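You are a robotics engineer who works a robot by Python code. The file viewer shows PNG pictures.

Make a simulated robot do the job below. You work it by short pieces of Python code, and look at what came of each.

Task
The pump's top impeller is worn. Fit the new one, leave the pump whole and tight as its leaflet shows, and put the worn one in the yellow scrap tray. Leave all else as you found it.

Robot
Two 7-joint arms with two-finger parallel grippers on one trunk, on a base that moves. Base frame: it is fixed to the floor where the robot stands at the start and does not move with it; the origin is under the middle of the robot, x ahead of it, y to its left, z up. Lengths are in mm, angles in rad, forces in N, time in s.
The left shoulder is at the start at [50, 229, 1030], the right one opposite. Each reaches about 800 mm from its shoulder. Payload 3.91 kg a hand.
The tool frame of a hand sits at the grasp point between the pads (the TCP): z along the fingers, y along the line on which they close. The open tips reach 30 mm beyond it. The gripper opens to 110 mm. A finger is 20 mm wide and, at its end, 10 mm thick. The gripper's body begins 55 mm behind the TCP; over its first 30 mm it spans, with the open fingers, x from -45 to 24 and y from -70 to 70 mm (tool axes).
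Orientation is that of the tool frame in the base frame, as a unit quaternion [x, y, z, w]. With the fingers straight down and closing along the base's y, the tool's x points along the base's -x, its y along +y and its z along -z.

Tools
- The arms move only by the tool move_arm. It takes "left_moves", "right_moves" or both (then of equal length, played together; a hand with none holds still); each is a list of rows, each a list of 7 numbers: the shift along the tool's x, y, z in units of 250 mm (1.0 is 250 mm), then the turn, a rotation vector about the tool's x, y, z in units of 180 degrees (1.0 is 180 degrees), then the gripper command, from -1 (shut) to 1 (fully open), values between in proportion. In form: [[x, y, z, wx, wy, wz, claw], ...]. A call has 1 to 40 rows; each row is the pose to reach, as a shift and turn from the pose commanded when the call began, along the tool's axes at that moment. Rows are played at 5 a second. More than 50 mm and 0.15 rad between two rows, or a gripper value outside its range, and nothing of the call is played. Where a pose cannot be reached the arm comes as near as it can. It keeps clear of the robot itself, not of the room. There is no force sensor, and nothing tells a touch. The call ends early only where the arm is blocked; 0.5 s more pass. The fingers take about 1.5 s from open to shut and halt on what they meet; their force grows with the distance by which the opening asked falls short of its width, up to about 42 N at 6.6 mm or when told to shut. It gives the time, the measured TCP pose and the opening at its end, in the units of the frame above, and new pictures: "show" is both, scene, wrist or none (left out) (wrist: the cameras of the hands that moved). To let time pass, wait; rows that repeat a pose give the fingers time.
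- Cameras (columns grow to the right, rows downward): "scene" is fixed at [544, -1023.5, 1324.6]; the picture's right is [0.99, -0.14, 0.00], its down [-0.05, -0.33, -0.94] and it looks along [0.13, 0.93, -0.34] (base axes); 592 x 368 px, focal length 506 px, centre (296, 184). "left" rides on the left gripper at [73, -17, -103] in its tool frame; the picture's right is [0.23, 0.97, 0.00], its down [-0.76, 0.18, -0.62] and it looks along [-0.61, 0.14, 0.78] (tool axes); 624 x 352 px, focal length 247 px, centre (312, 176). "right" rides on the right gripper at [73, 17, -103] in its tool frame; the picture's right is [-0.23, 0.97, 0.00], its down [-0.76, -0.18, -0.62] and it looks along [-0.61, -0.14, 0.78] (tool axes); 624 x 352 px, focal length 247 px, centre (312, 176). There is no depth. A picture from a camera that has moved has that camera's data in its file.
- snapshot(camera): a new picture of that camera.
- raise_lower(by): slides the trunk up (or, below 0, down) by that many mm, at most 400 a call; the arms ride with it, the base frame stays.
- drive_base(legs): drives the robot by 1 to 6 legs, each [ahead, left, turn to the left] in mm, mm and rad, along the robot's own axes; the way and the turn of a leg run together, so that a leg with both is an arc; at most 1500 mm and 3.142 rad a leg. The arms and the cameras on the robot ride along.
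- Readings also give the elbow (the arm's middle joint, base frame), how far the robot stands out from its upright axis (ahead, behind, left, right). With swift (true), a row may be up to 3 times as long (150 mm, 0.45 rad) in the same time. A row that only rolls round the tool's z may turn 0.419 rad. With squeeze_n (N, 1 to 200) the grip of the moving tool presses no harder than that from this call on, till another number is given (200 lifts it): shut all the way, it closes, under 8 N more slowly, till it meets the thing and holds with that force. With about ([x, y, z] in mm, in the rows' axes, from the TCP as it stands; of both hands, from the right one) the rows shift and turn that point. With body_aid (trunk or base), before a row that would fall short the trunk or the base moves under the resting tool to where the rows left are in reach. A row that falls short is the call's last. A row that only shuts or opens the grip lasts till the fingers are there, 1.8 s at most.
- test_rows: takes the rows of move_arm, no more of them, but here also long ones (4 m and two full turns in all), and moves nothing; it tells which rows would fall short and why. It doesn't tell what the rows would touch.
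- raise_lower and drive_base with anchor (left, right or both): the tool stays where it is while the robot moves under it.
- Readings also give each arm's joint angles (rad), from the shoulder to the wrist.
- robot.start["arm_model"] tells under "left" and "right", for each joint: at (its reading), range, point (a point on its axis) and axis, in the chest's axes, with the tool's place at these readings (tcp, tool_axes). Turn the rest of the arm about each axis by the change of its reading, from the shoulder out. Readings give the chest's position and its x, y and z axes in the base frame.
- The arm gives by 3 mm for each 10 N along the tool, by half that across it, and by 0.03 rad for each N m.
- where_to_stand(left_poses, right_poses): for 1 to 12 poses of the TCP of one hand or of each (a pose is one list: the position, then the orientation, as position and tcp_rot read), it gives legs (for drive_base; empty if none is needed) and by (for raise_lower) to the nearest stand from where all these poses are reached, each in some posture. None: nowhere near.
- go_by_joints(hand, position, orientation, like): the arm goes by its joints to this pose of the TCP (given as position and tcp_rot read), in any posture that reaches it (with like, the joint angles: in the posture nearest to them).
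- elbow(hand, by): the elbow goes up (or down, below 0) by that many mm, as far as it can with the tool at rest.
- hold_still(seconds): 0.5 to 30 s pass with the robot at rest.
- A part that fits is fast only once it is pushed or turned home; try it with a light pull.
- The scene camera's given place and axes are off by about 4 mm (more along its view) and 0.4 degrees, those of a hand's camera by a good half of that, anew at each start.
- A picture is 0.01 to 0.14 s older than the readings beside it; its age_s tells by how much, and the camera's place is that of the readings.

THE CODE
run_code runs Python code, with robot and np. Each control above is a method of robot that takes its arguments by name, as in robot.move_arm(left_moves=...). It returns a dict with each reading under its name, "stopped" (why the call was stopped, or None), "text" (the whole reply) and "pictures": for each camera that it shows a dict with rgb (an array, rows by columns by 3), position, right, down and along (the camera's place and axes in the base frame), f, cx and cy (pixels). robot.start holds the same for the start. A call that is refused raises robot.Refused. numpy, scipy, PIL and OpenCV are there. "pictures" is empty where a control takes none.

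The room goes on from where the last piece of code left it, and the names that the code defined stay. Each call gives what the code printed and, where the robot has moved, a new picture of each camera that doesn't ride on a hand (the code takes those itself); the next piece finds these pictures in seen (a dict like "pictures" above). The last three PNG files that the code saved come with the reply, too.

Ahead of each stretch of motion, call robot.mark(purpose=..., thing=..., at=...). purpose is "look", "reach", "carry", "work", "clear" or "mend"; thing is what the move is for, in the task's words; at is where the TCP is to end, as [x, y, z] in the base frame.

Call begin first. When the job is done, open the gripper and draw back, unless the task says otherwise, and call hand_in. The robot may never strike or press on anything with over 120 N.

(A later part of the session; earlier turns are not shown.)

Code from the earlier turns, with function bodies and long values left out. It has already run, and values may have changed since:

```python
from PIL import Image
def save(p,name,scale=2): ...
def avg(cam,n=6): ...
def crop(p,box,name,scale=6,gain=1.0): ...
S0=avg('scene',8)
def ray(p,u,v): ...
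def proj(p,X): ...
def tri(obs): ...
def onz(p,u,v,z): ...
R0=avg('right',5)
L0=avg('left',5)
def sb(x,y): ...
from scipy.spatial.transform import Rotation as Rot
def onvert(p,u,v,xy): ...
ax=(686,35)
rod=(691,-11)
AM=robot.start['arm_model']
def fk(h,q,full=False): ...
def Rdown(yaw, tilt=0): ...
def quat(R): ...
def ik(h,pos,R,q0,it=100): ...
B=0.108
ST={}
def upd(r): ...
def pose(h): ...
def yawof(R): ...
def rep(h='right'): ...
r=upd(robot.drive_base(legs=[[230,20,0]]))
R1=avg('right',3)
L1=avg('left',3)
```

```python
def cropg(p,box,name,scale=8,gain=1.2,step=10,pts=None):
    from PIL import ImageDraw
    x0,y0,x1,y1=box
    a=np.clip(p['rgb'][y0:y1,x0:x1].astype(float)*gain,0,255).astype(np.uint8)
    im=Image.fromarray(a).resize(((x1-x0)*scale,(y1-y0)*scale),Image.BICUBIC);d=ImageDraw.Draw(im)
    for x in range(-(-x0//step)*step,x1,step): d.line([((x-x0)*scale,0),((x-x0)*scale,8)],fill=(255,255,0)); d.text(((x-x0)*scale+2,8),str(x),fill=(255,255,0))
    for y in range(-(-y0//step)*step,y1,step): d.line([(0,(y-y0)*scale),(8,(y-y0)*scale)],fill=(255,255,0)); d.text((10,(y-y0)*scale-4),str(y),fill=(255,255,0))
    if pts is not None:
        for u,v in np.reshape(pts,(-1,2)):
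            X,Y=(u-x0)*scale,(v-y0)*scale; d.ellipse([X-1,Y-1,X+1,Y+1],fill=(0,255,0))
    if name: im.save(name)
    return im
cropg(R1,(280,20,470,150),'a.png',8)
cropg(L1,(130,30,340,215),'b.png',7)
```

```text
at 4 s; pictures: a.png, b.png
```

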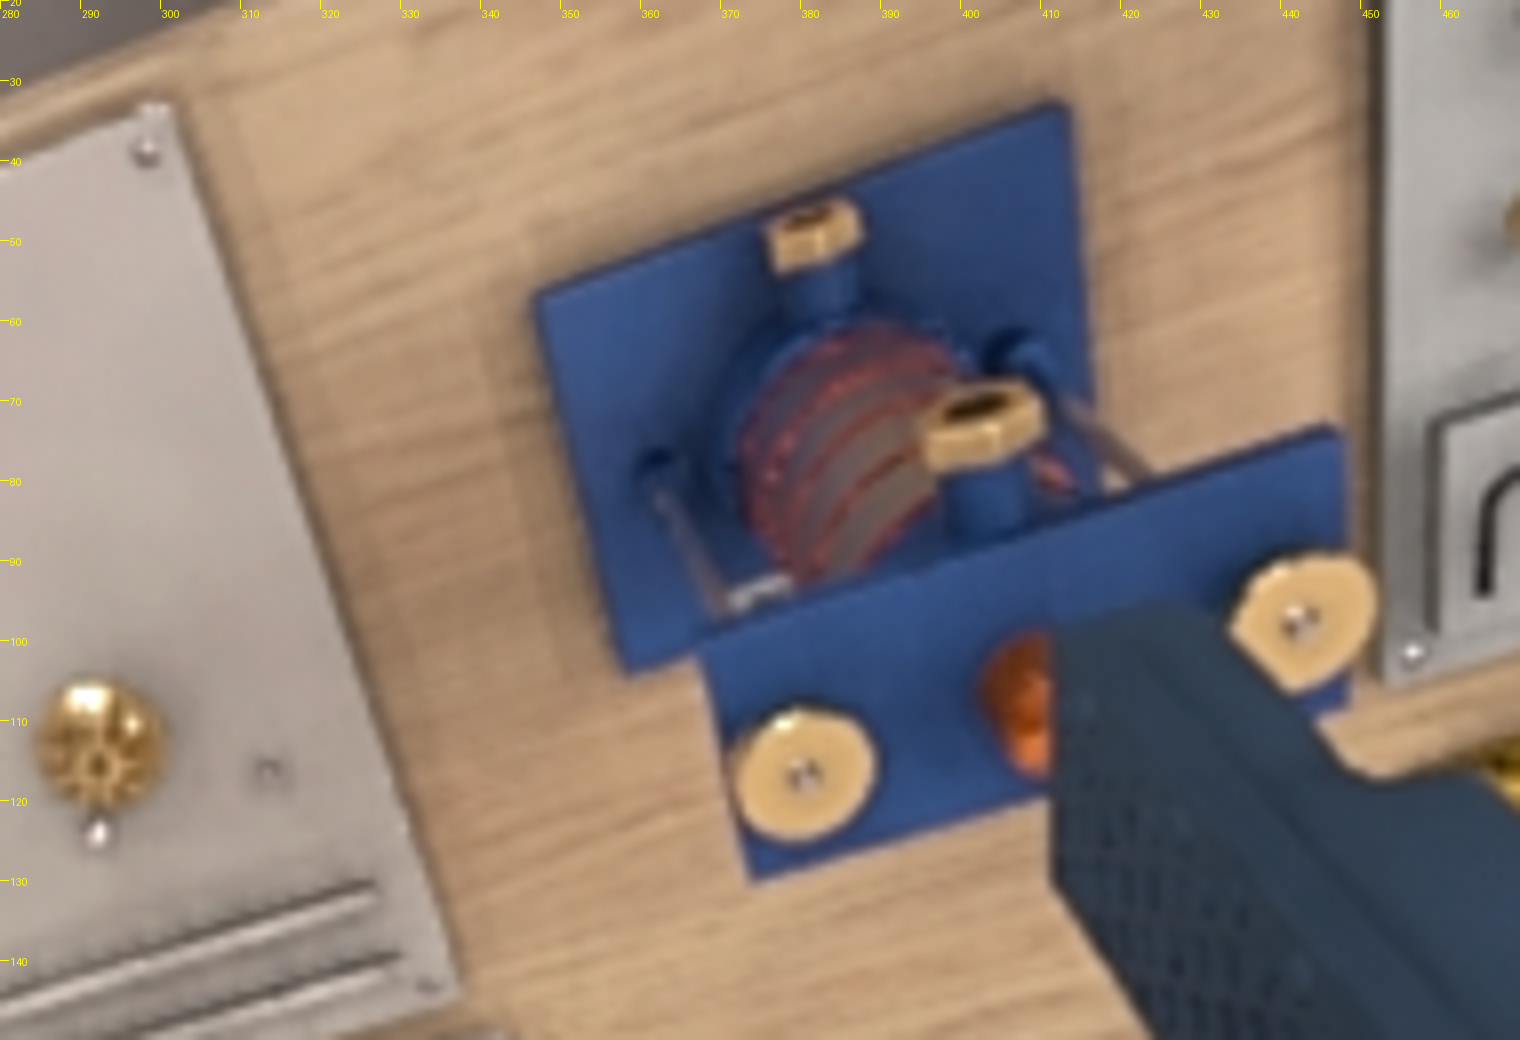

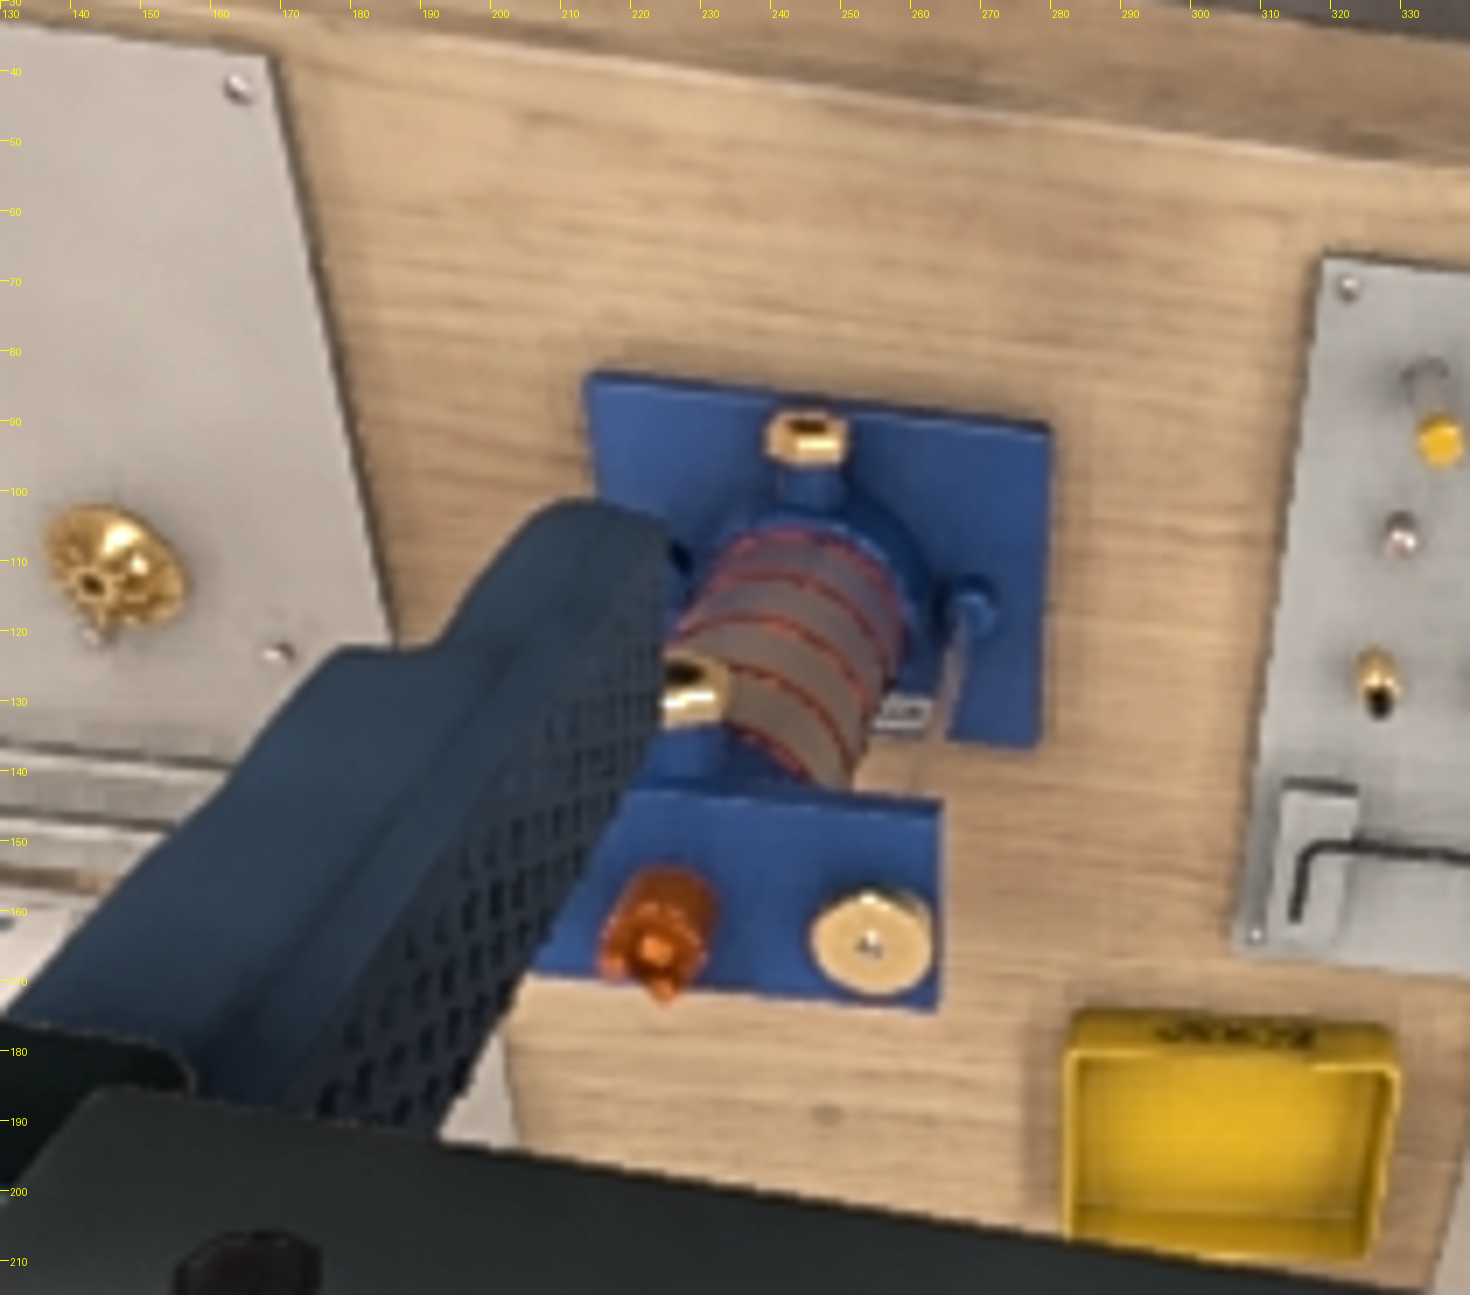

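```python
def ra(x,y): return (280+x/8,20+y/8)
def la(x,y): return (130+x/7,30+y/7)
print('far rod',tri([(R1,*ra(1299,622)),(L1,*la(870,942))]))
print('near rod',tri([(R1,*ra(805,774)),(S0,*sb(472,210))]))
print('head far front corner',tri([(R1,*ra(1343,436)),(L1,*la(943,806)),(S0,*sb(280,176))]))
print('head near front corner',tri([(R1,*ra(698,648)),(S0,*sb(376,292))]))
print('head near back corner',tri([(R1,*ra(750,884)),(S0,*sb(590,272))]))
print('head far back corner',tri([(R1,*ra(1350,708)),(L1,*la(938,1011))]))
print('plate screw',tri([(R1,*ra(146,150)),(L1,*la(237,88)),(R0,333.5,169.5),(S0,*sb(97,1143))]))
print('plate screw',tri([(R1,*ra(146,150)),(L1,*la(237,88))]))
print('imp bore',tri([(R1,*ra(98,764)),(L1,*la(92,584)),(S0,*sb(766,1152))]))
print('base',tri([(R1,*ra(533,303)),(L1,*la(585,381)),(S0,*sb(284,960))]))
print('base',tri([(R1,*ra(1070,110)),(L1,*la(1053,435)),(S0,*sb(194,760))]))
print('base',tri([(R1,*ra(626,677)),(S0,*sb(686,915))]))
print('peg',tri([(R1,*ra(268,770)),(L1,*la(277,653)),(S0,*sb(802,1095))]))
for (l,s) in [((1065,1052),(897,615)),((1399,1067),(760,497)),((1373,1263),(1045,463))]:
    print('tray',tri([(L1,*la(*l)),(S0,*sb(*s))]))
```

```text
far rod (array([ 676.57,   81.66, 1054.57]), [array([-0.43, -0.73]), array([0.17, 0.8 ])])
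near rod (array([ 690.13,  -12.84, 1052.93]), [array([0.09, 0.44]), array([-0.32,  0.17])])
head far front corner (array([ 649.35,   93.46, 1036.3 ]), [array([-1.13, -0.47]), array([0.55, 1.8 ]), array([-0.69,  0.21])])
head near front corner (array([ 663.86,  -29.87, 1037.22]), [array([-0.02, -0.29]), array([ 0.19, -0.1 ])])
head near back corner (array([ 720.44,  -23.62, 1038.5 ]), [array([ 0.01, -0.12]), array([ 0.07, -0.05])])
head far back corner (array([ 703.59,   98.68, 1042.62]), [array([-0.52, -0.83]), array([0.19, 0.92])])
plate screw (array([ 580.45, -133.42,  854.23]), [array([-0.26,  0.86]), array([0.74, 0.28]), array([-0.52, -0.81]), array([-0.12, -0.72])])
plate screw (array([ 578.31, -131.9 ,  860.16]), [array([0.06, 0.08]), array([-0.03, -0.12])])
imp bore (array([ 734.67, -189.88,  868.6 ]), [array([-0.45,  0.39]), array([0.69, 0.25]), array([-0.58,  0.06])])
base (array([637.36, -41.54, 856.31]), [array([-0.65,  0.04]), array([ 0.64, -0.57]), array([ 0.6 , -0.51])])
base (array([622.77,  97.54, 857.27]), [array([-0.99,  0.16]), array([0.71, 0.22]), array([-0.06, -0.27])])
base (array([748.76, -27.26, 854.76]), [array([ 0.01, -0.05]), array([ 0.03, -0.01])])
peg (array([ 753.91, -141.37,  857.18]), [array([-0.59,  0.57]), array([0.8 , 0.38]), array([-0.87,  0.15])])
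tray (array([847.47, 136.57, 876.51]), [array([-0.03,  0.19]), array([-0.16,  0.14])])
tray (array([829.72, 262.55, 873.09]), [array([-0.08,  0.57]), array([-0.44,  0.37])])
tray (array([935.55, 280.94, 874.15]), [array([-0.08,  0.61]), array([-0.45,  0.46])])
at 4 s; pictures: none, as the robot has not moved
```

```python
from scipy.spatial.transform import Slerp
from scipy.ndimage import gaussian_filter1d
CMD={};GR={'left':110.,'right':110.}
def sync(h): CMD[h]=pose(h)
sync('left');sync('right')
def plan(h,wps,v=200.,w=0.7,blend=12.,acc=500.):
    """wps: list of (pos,yaw or R,width or None). Returns list of (pos,R,width) at 5 Hz"""
    p,R=CMD[h];g=GR[h];Ps=[p];Rs=[Rot.from_matrix(R)];Gs=[g];L=[0.]
    for wp in wps:
        p2=np.array(wp[0],float) if wp[0] is not None else Ps[-1]
        R2=Rs[-1] if wp[1] is None else Rot.from_matrix(Rdown(wp[1]) if np.isscalar(wp[1]) else wp[1])
        g2=Gs[-1] if len(wp)<3 or wp[2] is None else wp[2]
        l=max(np.linalg.norm(p2-Ps[-1]),(R2*Rs[-1].inv()).magnitude()*v/w,1e-3)
        Ps.append(p2);Rs.append(R2);Gs.append(g2);L.append(L[-1]+l)
    L=np.array(L);Ps=np.array(Ps);n=max(int(L[-1]/0.5),4);s=np.linspace(0,L[-1],n+1)
    X=np.stack([np.interp(s,L,Ps[:,i]) for i in range(3)],1)
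    if len(wps)>1 and blend>0:
        k=min(int(4*blend/(s[1])),n)
        Xp=np.r_[2*X[0]-X[k:0:-1],X,2*X[-1]-X[-2:-k-2:-1]]
        X=gaussian_filter1d(Xp,blend/s[1],axis=0,mode='nearest')[k:k+n+1]; X[0]=Ps[0];X[-1]=Ps[-1]
    sl=Slerp(L,Rot.concatenate(Rs))
    ta=min(v/acc,np.sqrt(L[-1]/acc));vm=acc*ta;T=L[-1]/vm+ta;N=max(1,int(np.ceil(T/0.2)))
    out=[]
    for i in range(1,N+1):
        t=T*i/N
        si=.5*acc*t*t if t<ta else (L[-1]-.5*acc*(T-t)**2 if t>T-ta else .5*acc*ta*ta+vm*(t-ta))
        si=min(max(si,0),L[-1])
        out.append((np.array([np.interp(si,s,X[:,j]) for j in range(3)]),sl(si).as_matrix(),float(np.interp(si,L,Gs))))
    return out
def rows_of(h,seq):
    p0,R0_=CMD[h]
    return [[*(R0_.T@(p-p0)/250),*(Rot.from_matrix(R0_.T@R).as_rotvec()/np.pi),float(np.clip(g/55-1,-1,1))] for p,R,g in seq]
LOG=[]
def play(h,seq,**kw):
    while seq:
        part,seq=seq[:40],seq[40:]
        rows=[[float(x) for x in r] for r in rows_of(h,part)]
        r=upd(robot.move_arm(**{h+'_moves':rows},**kw))
        CMD[h]=(part[-1][0].copy(),part[-1][1].copy());GR[h]=part[-1][2]
        LOG.append((h,CMD[h],pose(h),ST[h+'_grip_width'],r['stopped']))
        if r['stopped']:
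            print('STOPPED',r['stopped']);print(r['text']);break
    return r
def go(h,wps,v=200.,w=0.7,blend=12.,acc=500.,**kw): return play(h,plan(h,wps,v,w,blend,acc),**kw)
def err(h='right'):
    p,R=pose(h);pc,Rc=CMD[h]
    print('  meas-cmd',np.round(p-pc,2),np.round(Rot.from_matrix(R@Rc.T).as_rotvec(),4).tolist(),'w',ST[h+'_grip_width'],'t',ST['clock'])
VIEWS={}
def look(name,cam='right',n=4):
    p=avg(cam,n)
    if cam!='scene': p['tcp']=pose(cam);p['w']=ST[cam+'_grip_width']
    p['cam']=cam;VIEWS[name]=p;return p
r=upd(robot.snapshot(camera='right')) if False else None
for n_,p_,c_ in [('R1',R1,'right'),('L1',L1,'left')]:
    p_['tcp']=pose(c_);p_['cam']=c_;p_['w']=110;VIEWS[n_]=p_
for n_,p_,c_ in [('R0',R0,'right'),('L0',L0,'left')]:
    p_['tcp']=(np.array(robot.start[c_+'_position']),Rot.from_quat(robot.start[c_+'_tcp_rot']).as_matrix());p_['cam']=c_;p_['w']=110;VIEWS[n_]=p_
S0['cam']='scene';VIEWS['S0']=S0
B=0.11;Y=B-np.pi/2
robot.mark(purpose='reach',thing="pump's coupling",at=[683.5,34.5,1125])
seq=plan('right',[((660,5,1170),-0.6,75)])
print(robot.test_rows(right_moves=[[float(x) for x in r] for r in rows_of('right',seq)])['text'])
r=play('right',seq);rep();err()
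save(look('R2'),'a.png')
```

```text
every row is in reach
right pos [ 659.5    5.5 1170.2] yaw -0.601 z [0.0006, 0.0019, -1.0] w 74.7 q [ 2.21  0.26 -1.83  1.53 -0.95  1.53 -1.36] chest [234.0, 20.8, 1181.4] t 6.8 stop None
  meas-cmd [-0.5  0.5  0.2] [0.0019, -0.0006, -0.0011] w 74.7 t 6.8
at 7 s; pictures: scene, a.png
```

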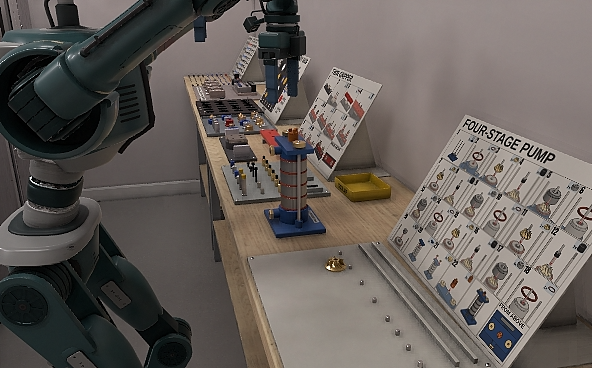

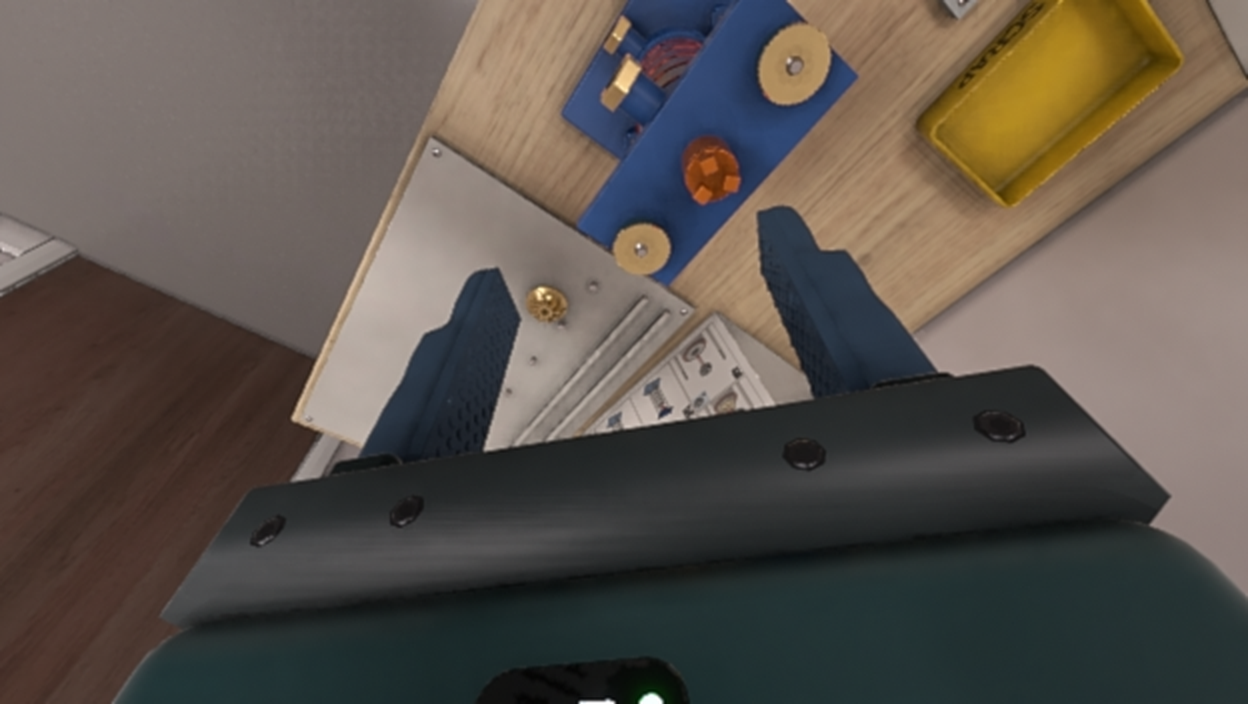

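```python
r=go('right',[((683.5,34.5,1112),Y,42)],v=150);rep();err()
R3=look('R3');save(R3,'a.png')
S3=look('S3','scene');cropg(S3,(255,70,335,170),'b.png',10)
cropg(VIEWS['R2'],(200,0,440,170),'c.png',6)
```

```text
right pos [ 685.6   35.4 1111.4] yaw -1.463 z [-0.0018, 0.007, -1.0] w 42.3 q [ 2.19  0.12 -2.01  1.45 -0.9   1.35 -0.56] chest [234.1, 19.9, 1180.4] t 9.1 stop None
  meas-cmd [ 2.1  0.9 -0.6] [0.007, 0.0018, -0.0025] w 42.3 t 9.1
at 9 s; pictures: scene, a.png, b.png, c.png
```

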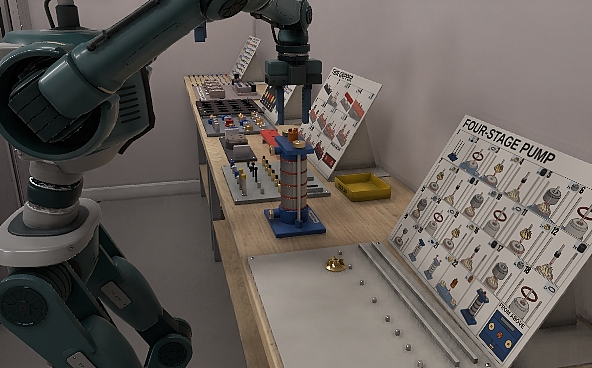

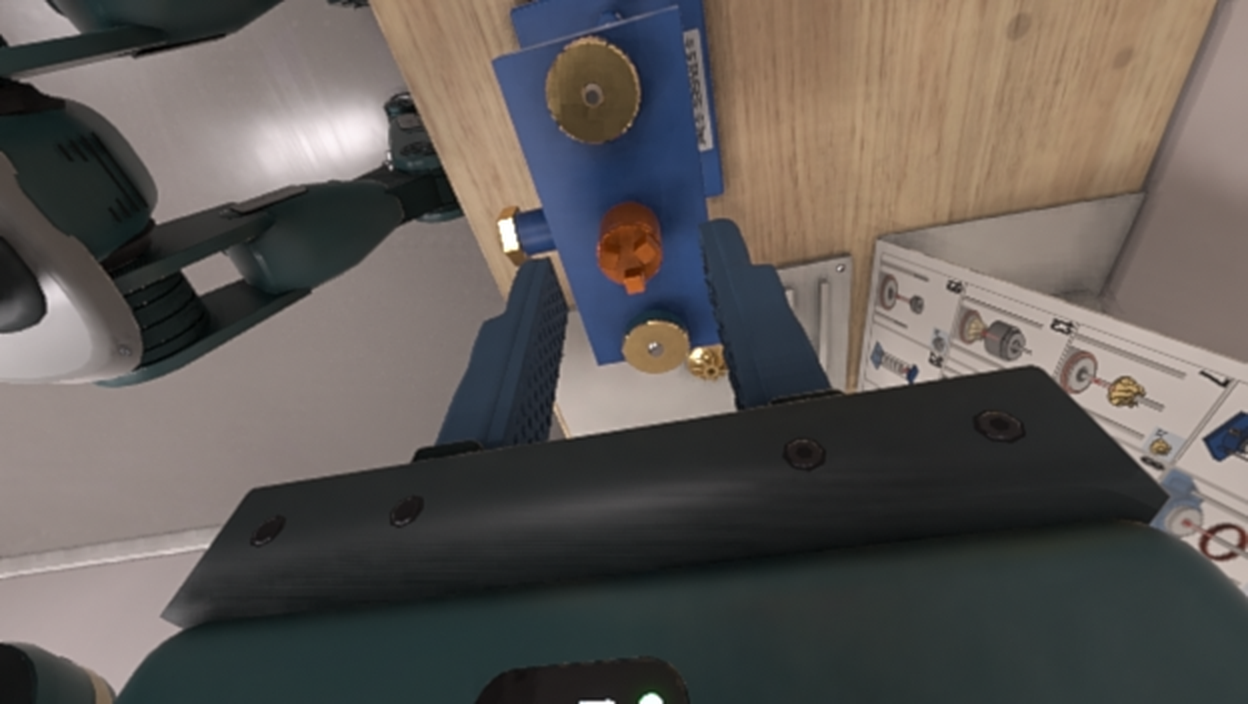

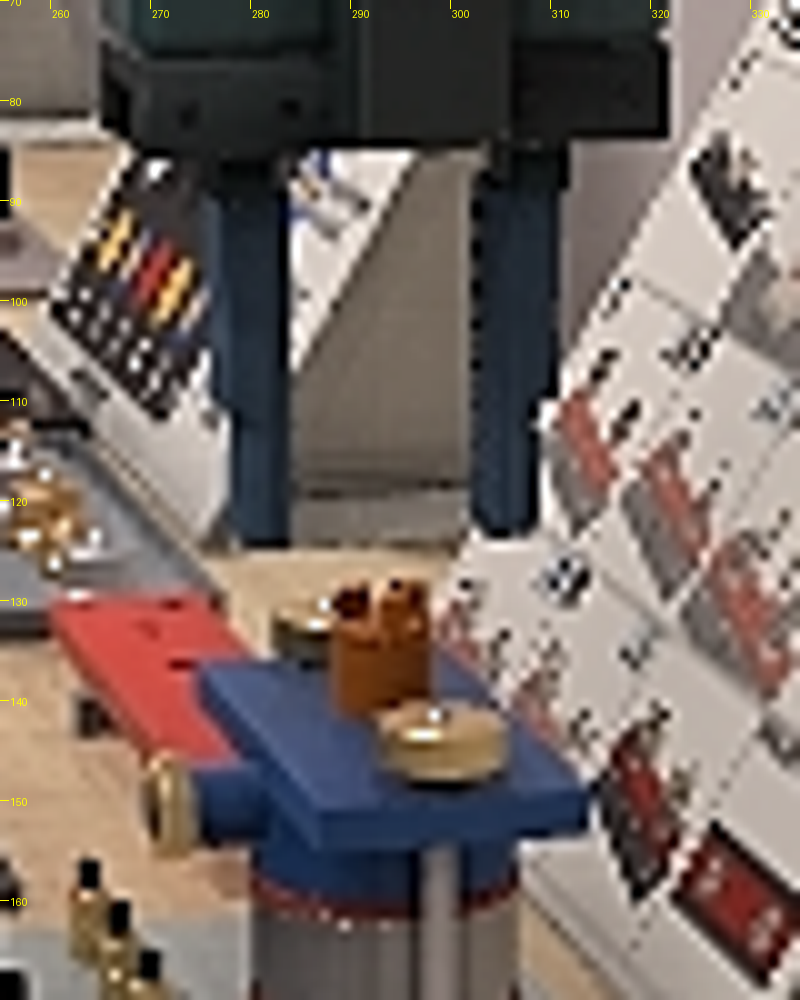

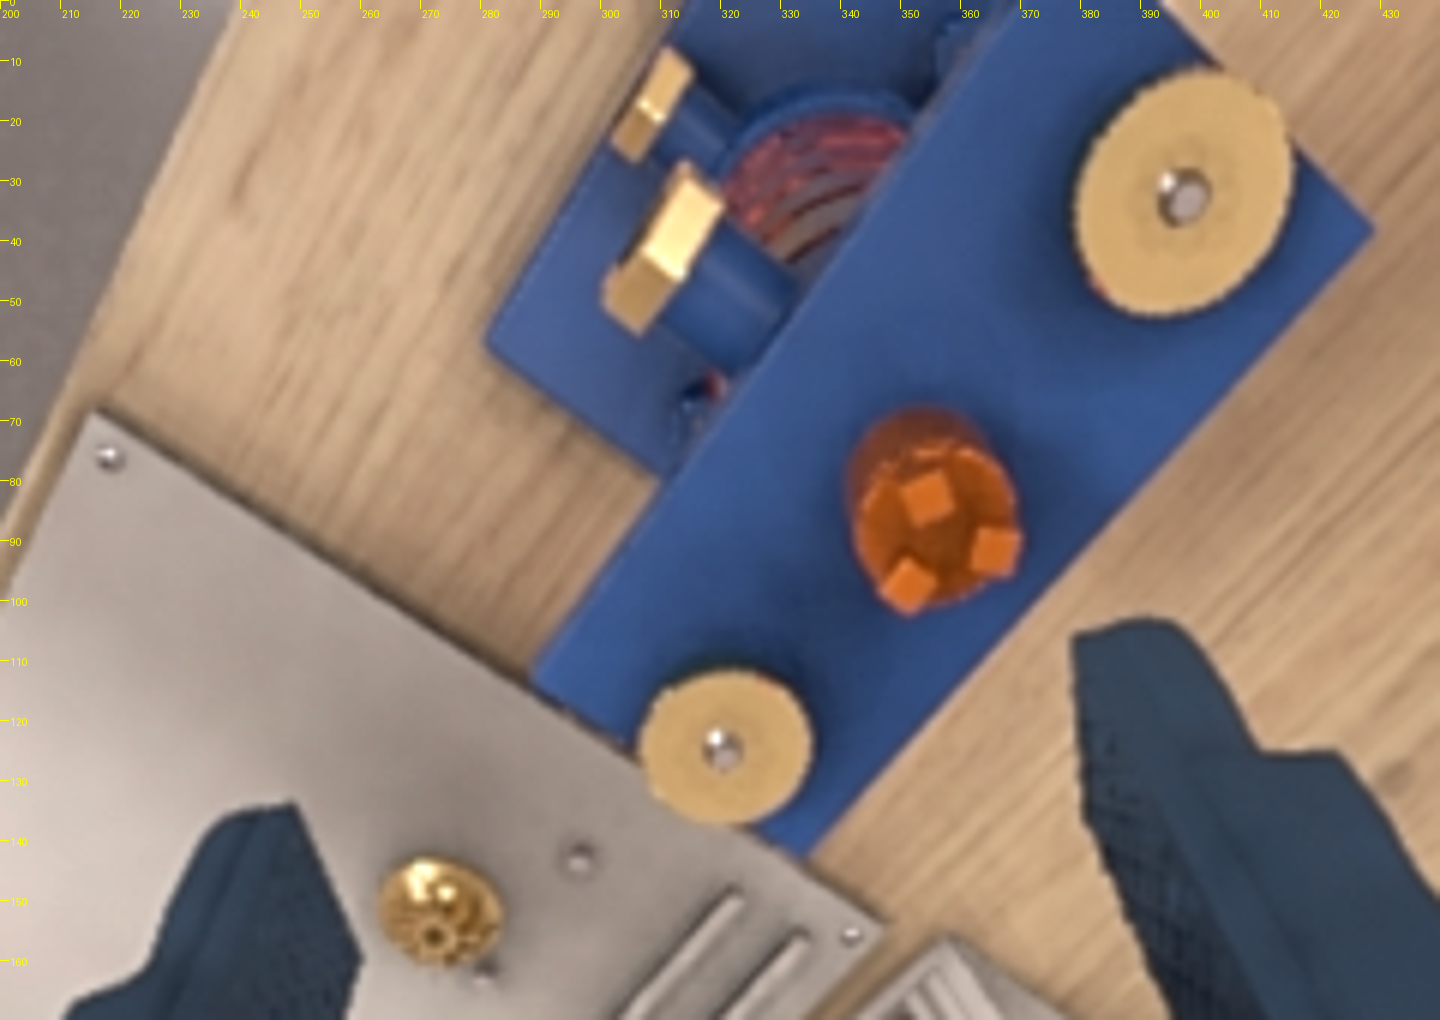

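```python
cropg(R3,(235,0,375,100),'a.png',10)
cropg(R3,(245,90,445,200),'b.png',8)
print(ST['text'])
for k in ['R0','R1','R2','R3']:
    p=VIEWS[k];t,R=p['tcp'];print(k,R.T@(p['position']-t),R.T@p['right'],R.T@p['along'],p['position'])
```

```text
clock: 9.1
left_position: [498.0, 134.7, 1278.7]
left_tcp_rot: [-0.001, 1.0, 0.001, 0.0]
left_grip_width: 110.0
left_joint angles: [2.115, 0.562, -1.112, 1.939, -0.794, 2.012, -1.468]
left_elbow: [511.8, 401.1, 1329.1]
right_position: [685.6, 35.4, 1111.4]
right_tcp_rot: [0.668, 0.744, 0.002, -0.003]
right_grip_width: 42.3
right_joint angles: [2.189, 0.115, -2.007, 1.445, -0.899, 1.354, -0.56]
right_elbow: [541.2, -224.3, 1352.7]
right joints allow a turn about the tool's z of: [4.014, -2.618]
trunk travel left (down, up): [-400.0, 103.0]
robot x, y, heading: [231.9, 21.4, 0.003]
stands out: [510.0, 295.0, 447.0, 313.0]
chest position: [234.1, 19.9, 1180.4]
chest axes: [[1.0, 0.0014, -0.0001], [-0.0014, 1.0, 0.0], [0.0001, 0.0, 1.0]]
R0 [  73.7    15.99 -104.43] [-0.23  0.97 -0.  ] [-0.61 -0.14  0.78] [ 257.  -104.6 1282.5]
R1 [  73.17   17.34 -104.13] [-0.23  0.97 -0.  ] [-0.61 -0.14  0.78] [ 490.5  -83.3 1432.2]
R2 [  72.94   17.88 -103.02] [-0.23  0.97 -0.  ] [-0.61 -0.14  0.78] [ 609.4   61.3 1273.3]
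R3 [  72.86   14.82 -103.6 ] [-0.23  0.97 -0.  ] [-0.61 -0.14  0.78] [ 692.7  108.7 1215.5]
at 9 s; pictures: a.png, b.png
```

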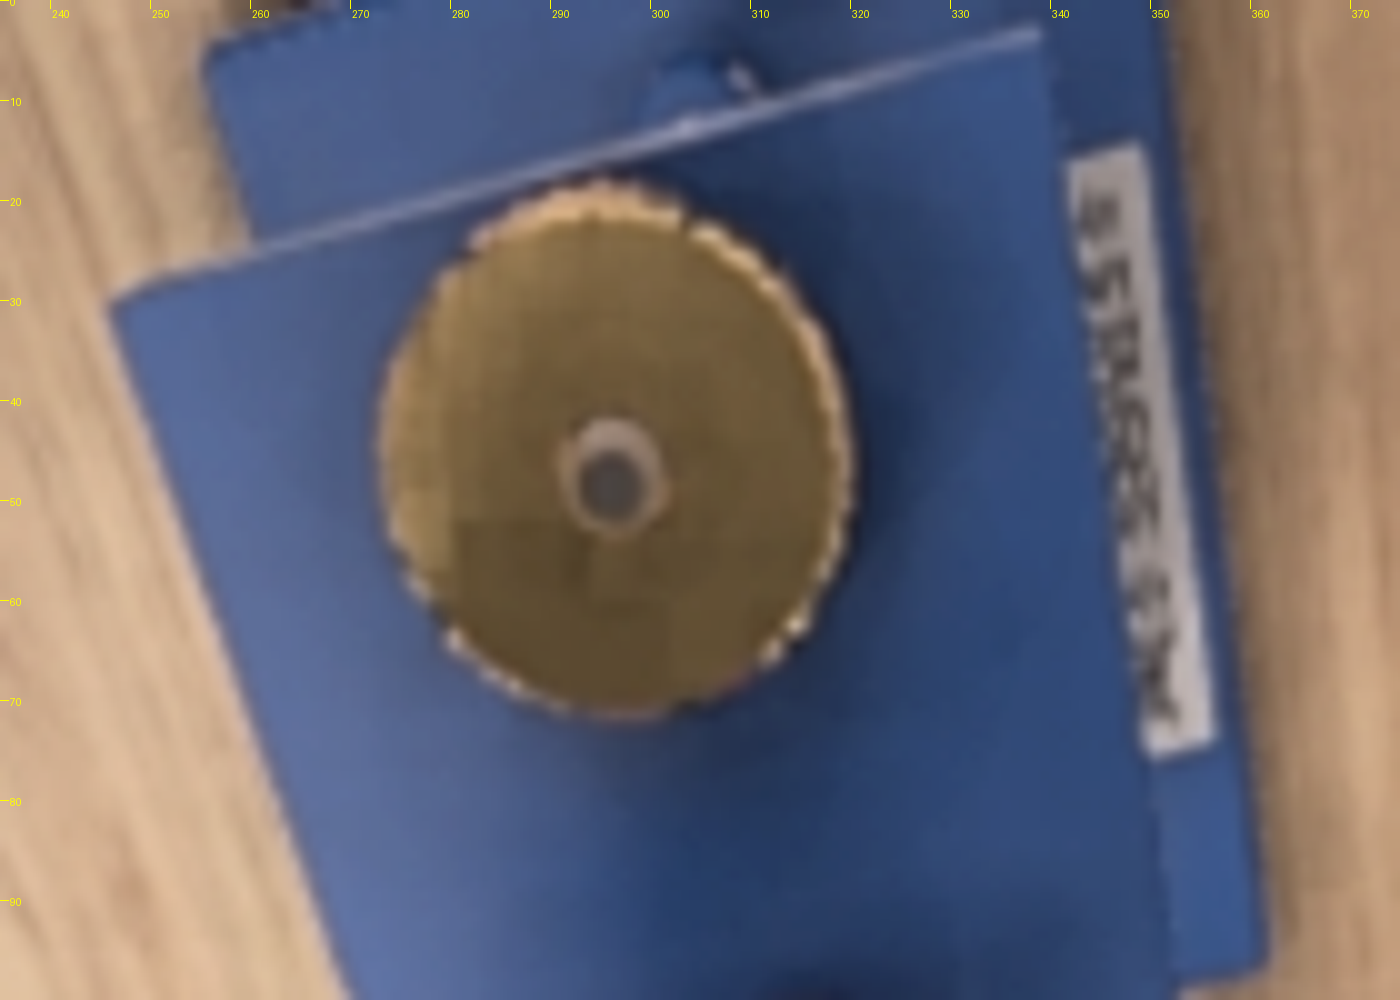

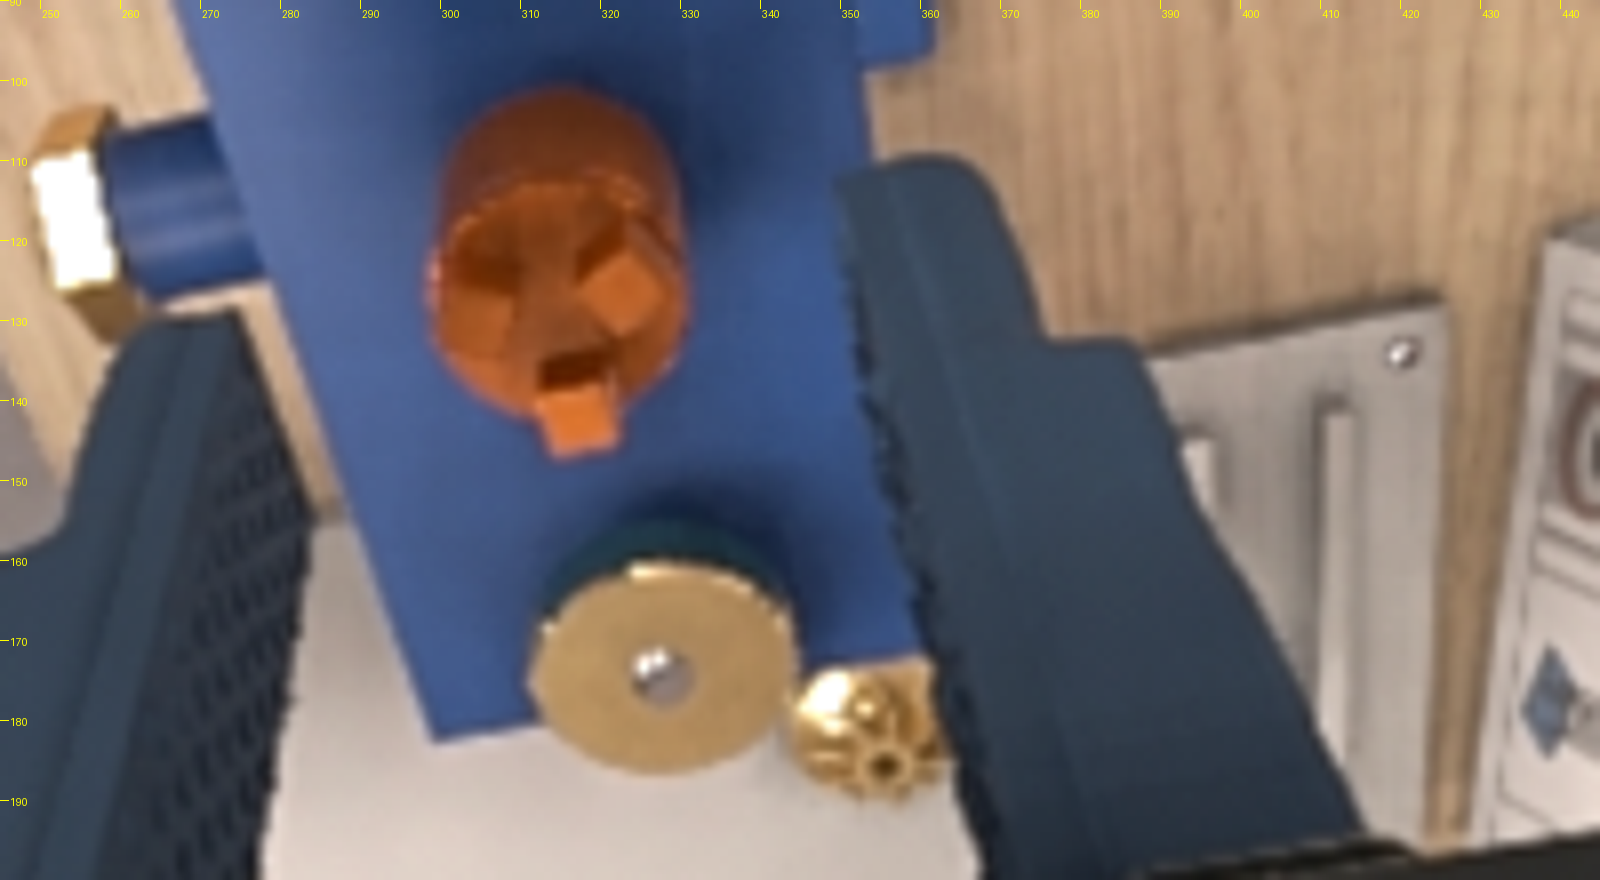

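```python
for i in range(3):
    r=robot.snapshot(camera='right');p=r['pictures']['right']
    print(r.keys() if i==0 else '',r.get('right_position'),r.get('right_tcp_rot'),p['position'],p['right'].tolist(),p['along'].tolist(),r.get('clock'))
print(r['text'])
def tcp_from_cam(p):
    s=1 if p['cam']=='right' else -1
    C=np.array([[-0.2275*s,0.9738,0],[-0.7612,-0.1778*s,-0.6236],[-0.6073,-0.1419*s,0.7817]]).T
    Rc=np.array([p['right'],p['down'],p['along']]).T
    R=Rc@C.T
    return p['position']-R@np.array([73,17*s,-103]),R
for k in ['R0','R1','R2','R3','L0','L1']:
    p=VIEWS[k];t,R=tcp_from_cam(p);print(k,t,p['tcp'][0],np.round(Rot.from_matrix(R@p['tcp'][1].T).as_rotvec(),4).tolist())
```

```text
dict_keys(['stopped', 'text', 'taken', 'pictures']) None None [ 692.7  108.7 1215.5] [0.9924, -0.123, -0.0006] [-0.0767, -0.6148, -0.785] None
 None None [ 692.7  108.7 1215.5] [0.9924, -0.123, -0.0006] [-0.0767, -0.6148, -0.785] None
 None None [ 692.7  108.7 1215.5] [0.9924, -0.123, -0.0006] [-0.0767, -0.6148, -0.785] None
taken
R0 [ 330.02 -121.56 1179.5 ] [ 330.7 -120.8 1178.1] [0.0025, -0.0002, -0.0003]
R1 [ 563.55 -100.04 1329.2 ] [ 563.7 -100.7 1328.1] [0.0029, -0.0002, 0.0002]
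R2 [ 660.1     6.41 1170.13] [ 659.5    5.5 1170.2] [0.0011, 0.0006, 0.0021]
R3 [ 683.53   34.85 1112.11] [ 685.6   35.4 1111.4] [-0.0018, -0.0018, -0.0013]
L0 [ 264.33  113.99 1128.94] [ 265.4  114.1 1128.3] [-0.0007, 0.001, -0.002]
L1 [ 496.6   136.23 1277.81] [ 497.7  134.7 1278.5] [-0.0039, 0.0009, -0.0016]
at 9 s; pictures: none, as the robot has not moved
```

```python
from scipy.optimize import least_squares
def orth(C):
    U,_,Vt=np.linalg.svd(C);return U@Vt
MOUNT0={'right':(np.array([73,17,-103.]),orth(np.array([[-0.2275,0.9738,0],[-0.7612,-0.1778,-0.6236],[-0.6073,-0.1419,0.7817]]).T)),
        'left':(np.array([73,-17,-103.]),orth(np.array([[0.2275,0.9738,0],[-0.7612,0.1778,-0.6236],[-0.6073,0.1419,0.7817]]).T))}
MOUNT=dict(MOUNT0)
def camof(h,t,R,mount=None,rgb=None):
    c,C=(mount or MOUNT[h]);Rc=R@C
    return dict(position=t+R@c,right=Rc[:,0],down=Rc[:,1],along=Rc[:,2],f=247.4,cx=312.,cy=176.,rgb=rgb)
tc=camof('right',np.zeros(3),np.eye(3))
for w in [42.3]:
    print(proj(tc,[[10,w/2,30],[10,-w/2,30],[-10,-w/2,30],[-10,w/2,30]]))
print(proj(tc,[[10,37.4,30],[10,-37.4,30],[-10,-37.4,30],[-10,37.4,30]]))
print(proj(tc,[[10,55,30],[10,-55,30],[-10,-55,30],[-10,55,30]]))
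ims=[cropg(VIEWS[k],(200,85,440,200),None,6,1.6) for k in ['R1','R2','R3']]
W=Image.new('RGB',(1440,690*3))
for i,m in enumerate(ims):W.paste(m,(0,690*i))
W.save('a.png')
```

```text
[[344.1  113.6 ]
 [273.77 128.74]
 [283.72 155.9 ]
 [348.88 143.02]]
[[372.72 107.43]
 [248.25 134.23]
 [259.97 160.6 ]
 [375.29 137.8 ]]
[[404.82 100.52]
 [221.48 140.  ]
 [235.   165.54]
 [404.81 131.96]]
at 9 s; pictures: none, as the robot has not moved
```

```python
def c2(x,y): return (200+x/6,y/6)
def a3(x,y): return (235+x/10,y/10)
def b3(x,y): return (245+x/8,90+y/8)
def s3(x,y): return (255+x/10,70+y/10)
OBS={
'rodF':{'R1':ra(1300,624),'L1':la(869,945),'R2':c2(1187,200),'R3':a3(611,486)},
'rodN':{'R1':ra(806,776),'R2':c2(724,755),'R3':b3(664,682),'S0':s3(436,711)},
'hFF':{'L1':la(943,806),'R3':a3(108,308),'S0':s3(197,668)},
'hFB':{'L1':la(938,1011),'R2':c2(1376,229),'R3':a3(1041,38)},
'hNF':{'R1':ra(698,648),'R2':c2(529,680),'R3':b3(434,744),'S0':s3(318,815)},
'hNB':{'R1':ra(750,884),'R2':c2(805,858),'S0':s3(590,790)},
'scr1':{'R1':ra(146,151),'L1':la(237,88),'R0':(333.3,169.5),'S0':sb(97,1143),'R2':c2(108,457)},
'scr2':{'R1':ra(428,984),'S0':sb(1104,1024),'R2':c2(851,936),'R3':b3(1401,353)},
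'impB':{'R1':ra(98,764),'L1':la(92,584),'S0':sb(766,1152),'R2':c2(434,936),'R3':b3(885,765)},
'bNF':{'R1':ra(533,303),'L1':la(585,381),'S0':sb(284,960),'R2':c2(483,343),'R0':(310+344/5,115+336/5)},
'bFF':{'R1':ra(1070,110),'L1':la(1053,435),'S0':sb(194,760),'R3':a3(202,66)},
'bNB':{'R1':ra(626,677),'S0':sb(686,915),'R3':b3(935,57)},
'peg1':{'R1':ra(268,770),'L1':la(277,653),'S0':sb(802,1092),'R2':c2(580,859)},
'jaw':{'R2':c2(908,586),'R3':b3(578,422)},
}
VIEWS['R2']['cmd']=(np.array([660,5,1170.]),Rdown(-0.6));VIEWS['R3']['cmd']=(np.array([683.5,34.5,1112.]),Rdown(Y))
FING=[((10,1,30),42.3,(349.3,112.5)),((10,-1,30),42.3,(274.6,128.8)),((-10,-1,30),42.3,(284,155.6)),((10,1,30),74.7,c2(1071,636)),((10,-1,30),74.7,c2(296,801)),((-10,-1,30),74.7,c2(362,960)),((-10,1,30),74.7,c2(1084,820))]
def prior_pose(p):
    L=[p['tcp'],tcp_from_cam(p)]+([p['cmd']] if 'cmd' in p else [])
    return np.mean([l[0] for l in L],0),Rot.from_matrix(np.array([l[1] for l in L])).mean().as_matrix()
def rv(x): return Rot.from_rotvec(x).as_matrix()
def bundle(OBS,verbose=True):
    vs=sorted({v for o in OBS.values() for v in o});hv=[v for v in vs if VIEWS[v]['cam']!='scene'];ns=list(OBS)
    pri={v:prior_pose(VIEWS[v]) for v in hv}
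    X0=np.array([tri([(VIEWS[v],*uv) for v,uv in OBS[n].items()])[0] for n in ns])
    def unpack(x):
        M={h:(MOUNT0[h][0]+x[6*i:6*i+3],rv(x[6*i+3:6*i+6]/1000)@MOUNT0[h][1]) for i,h in enumerate(['right','left'])}
        S=dict(S0);Rs=rv(x[15:18]/1000);S.update(position=S0['position']+x[12:15],right=Rs@S0['right'],down=Rs@S0['down'],along=Rs@S0['along'])
        C={v:S for v in vs};T={}
        for i,v in enumerate(hv):
            d=x[19+6*i:25+6*i];T[v]=(pri[v][0]+d[:3],rv(d[3:]/1000)@pri[v][1]);C[v]=camof(VIEWS[v]['cam'],*T[v],mount=M[VIEWS[v]['cam']])
        return M,S,C,T,X0+x[19+6*len(hv):].reshape(-1,3)
    def res(x):
        M,S,C,T,X=unpack(x)
        r=[x[0:3]/2.5,x[3:6]/4,x[6:9]/2.5,x[9:12]/4,x[12:15]/5,x[15:18]/7,[x[18]/2]]
        for i,v in enumerate(hv): r+= [x[19+6*i:22+6*i]/0.55,x[22+6*i:25+6*i]/1.5]
        for n,Xi in zip(ns,X):
            for v,uv in OBS[n].items(): r.append((proj(C[v],Xi)-uv)/0.35)
        tc=camof('right',np.zeros(3),np.eye(3),M['right'])
        for (a,s,z),w,uv in FING: r.append((proj(tc,[a,s*(w+x[18])/2,z])-uv)/0.7)
        return np.concatenate(r)
    s=least_squares(res,np.zeros(19+6*len(hv)+3*len(ns)),loss='soft_l1',f_scale=2)
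    M,S,C,T,X=unpack(s.x)
    if verbose:
        print('cost',s.cost,'n',len(s.fun),'mountR',s.x[:6],'mountL',s.x[6:12],'scene',s.x[12:18],'gap',s.x[18])
        for v in hv: print(v,T[v][0],(T[v][0]-VIEWS[v]['cmd'][0],Rot.from_matrix(T[v][1]@VIEWS[v]['cmd'][1].T).as_rotvec()*1000) if 'cmd' in VIEWS[v] else '')
        for n,Xi in zip(ns,X): print(n,Xi,{v:np.round(proj(C[v],Xi)-uv,1).tolist() for v,uv in OBS[n].items()})
    return M,S,C,T,dict(zip(ns,X))
MOUNT,SC,CAMS,TT,PT=bundle(OBS)
print((PT['rodF']+PT['rodN'])/2,np.linalg.norm(PT['rodF']-PT['rodN']),np.arctan2(*( (PT['rodN']-PT['rodF'])[:2]*[1,-1])))
```

```text
cost 31.091969858350037 n 169 mountR [-0.   -1.45  0.35  2.47 -1.54  0.84] mountL [-1.29 -1.34 -3.45  0.84  3.09  0.85] scene [-0.15  6.24 -2.27  3.06  1.87 -0.84] gap 2.5931026848872563
L1 [ 497.21  135.4  1278.29] 
R0 [ 330.37 -121.34 1178.8 ] 
R1 [ 563.64 -100.35 1328.9 ] 
R2 [ 659.74    5.48 1169.65] (array([-0.26,  0.48, -0.35]), array([ 0.68, -0.26,  1.01]))
R3 [ 684.25   35.21 1111.91] (array([ 0.75,  0.71, -0.09]), array([ 4.9 ,  0.01, -3.7 ]))
rodF [ 678.53   78.98 1055.91] {'R1': [0.3, 0.3], 'L1': [0.1, 0.2], 'R2': [-0.5, -0.1], 'R3': [0.1, -0.1]}
rodN [ 688.94  -16.72 1056.52] {'R1': [-0.0, 0.4], 'R2': [0.1, -0.3], 'R3': [-0.1, 0.2], 'S0': [0.2, 0.2]}
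hFF [ 647.95   89.64 1039.9 ] {'L1': [-0.4, 0.6], 'R3': [-0.0, -0.1], 'S0': [-0.7, 0.5]}
hFB [ 705.74   96.17 1041.22] {'L1': [0.3, -0.1], 'R2': [0.1, -0.2], 'R3': [0.1, 0.2]}
hNF [ 661.82  -34.23 1041.41] {'R1': [-0.4, -0.6], 'R2': [0.3, 0.2], 'R3': [-0.1, -0.0], 'S0': [-0.0, -0.3]}
hNB [ 719.33  -27.2  1041.79] {'R1': [0.1, 0.0], 'R2': [-0.1, -0.0], 'S0': [0.1, 0.0]}
scr1 [ 579.73 -135.83  858.52] {'R1': [0.1, 0.1], 'L1': [0.1, -0.2], 'R0': [0.0, -0.1], 'S0': [-0.1, -0.1], 'R2': [0.1, 0.3]}
scr2 [ 840.92 -107.33  857.9 ] {'R1': [0.3, 0.0], 'S0': [-0.0, 0.1], 'R2': [-0.3, 0.0], 'R3': [0.1, 0.0]}
impB [ 733.25 -191.65  873.49] {'R1': [-0.0, 0.2], 'L1': [0.1, 0.0], 'S0': [-0.1, 0.0], 'R2': [0.1, -0.0], 'R3': [-0.1, 0.1]}
bNF [636.55 -43.99 860.92] {'R1': [0.1, -0.4], 'L1': [0.1, -0.9], 'S0': [0.8, -0.2], 'R2': [0.1, 0.2], 'R0': [-0.2, 0.2]}
bFF [621.9   93.04 863.21] {'R1': [-0.2, -0.2], 'L1': [-0.5, -0.1], 'S0': [-0.0, -0.2], 'R3': [0.1, -0.3]}
bNB [746.35 -32.45 861.45] {'R1': [-0.3, -0.1], 'S0': [0.2, -0.2], 'R3': [-0.1, -0.1]}
peg1 [ 752.52 -143.26  862.85] {'R1': [-0.0, 0.5], 'L1': [0.1, 0.4], 'S0': [-0.3, 0.2], 'R2': [-0.3, -0.1]}
jaw [ 684.45   24.   1071.65] {'R2': [0.0, 0.2], 'R3': [-0.1, -0.1]}
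[ 683.73   31.13 1056.21] 96.26619998072854 0.10828857001801817
at 9 s; pictures: none, as the robot has not moved
```

```python
AX=np.array([683.7,31.1]);B=0.108;Y=B-np.pi/2
U=np.array([np.cos(B),np.sin(B)]);V=np.array([-np.sin(B),np.cos(B)])
def circ(c,r,z,n=48):
    a=np.linspace(0,2*np.pi,n,endpoint=False);return np.c_[c[0]+r*np.cos(a),c[1]+r*np.sin(a),np.full(n,z)]
def withrgb(c,p): d=dict(c);d['rgb']=p['rgb'];return d
def side(ims,name,vert=False):
    if vert: W=Image.new('RGB',(max(i.width for i in ims),sum(i.height for i in ims)))
    else: W=Image.new('RGB',(sum(i.width for i in ims),max(i.height for i in ims)))
    o=0
    for i in ims:
        W.paste(i,(0,o) if vert else (o,0));o+=i.height if vert else i.width
    W.save(name)
pts=np.r_[circ(AX,10.5,1065),circ(AX,10.5,1047),circ(AX+48*V,14,1054),circ(AX-48*V,14,1054),circ(AX-48*V,14,1046)]
side([cropg(R3,(265,10,355,195),None,7,pts=proj(CAMS['R3'],pts)),cropg(VIEWS['R2'],(300,5,420,145),None,7,pts=proj(CAMS['R2'],pts))],'a.png')
cropg(S3,(265,115,325,165),'b.png',18,1.4,pts=proj(SC,pts))
```

```text
at 9 s; pictures: a.png, b.png
```

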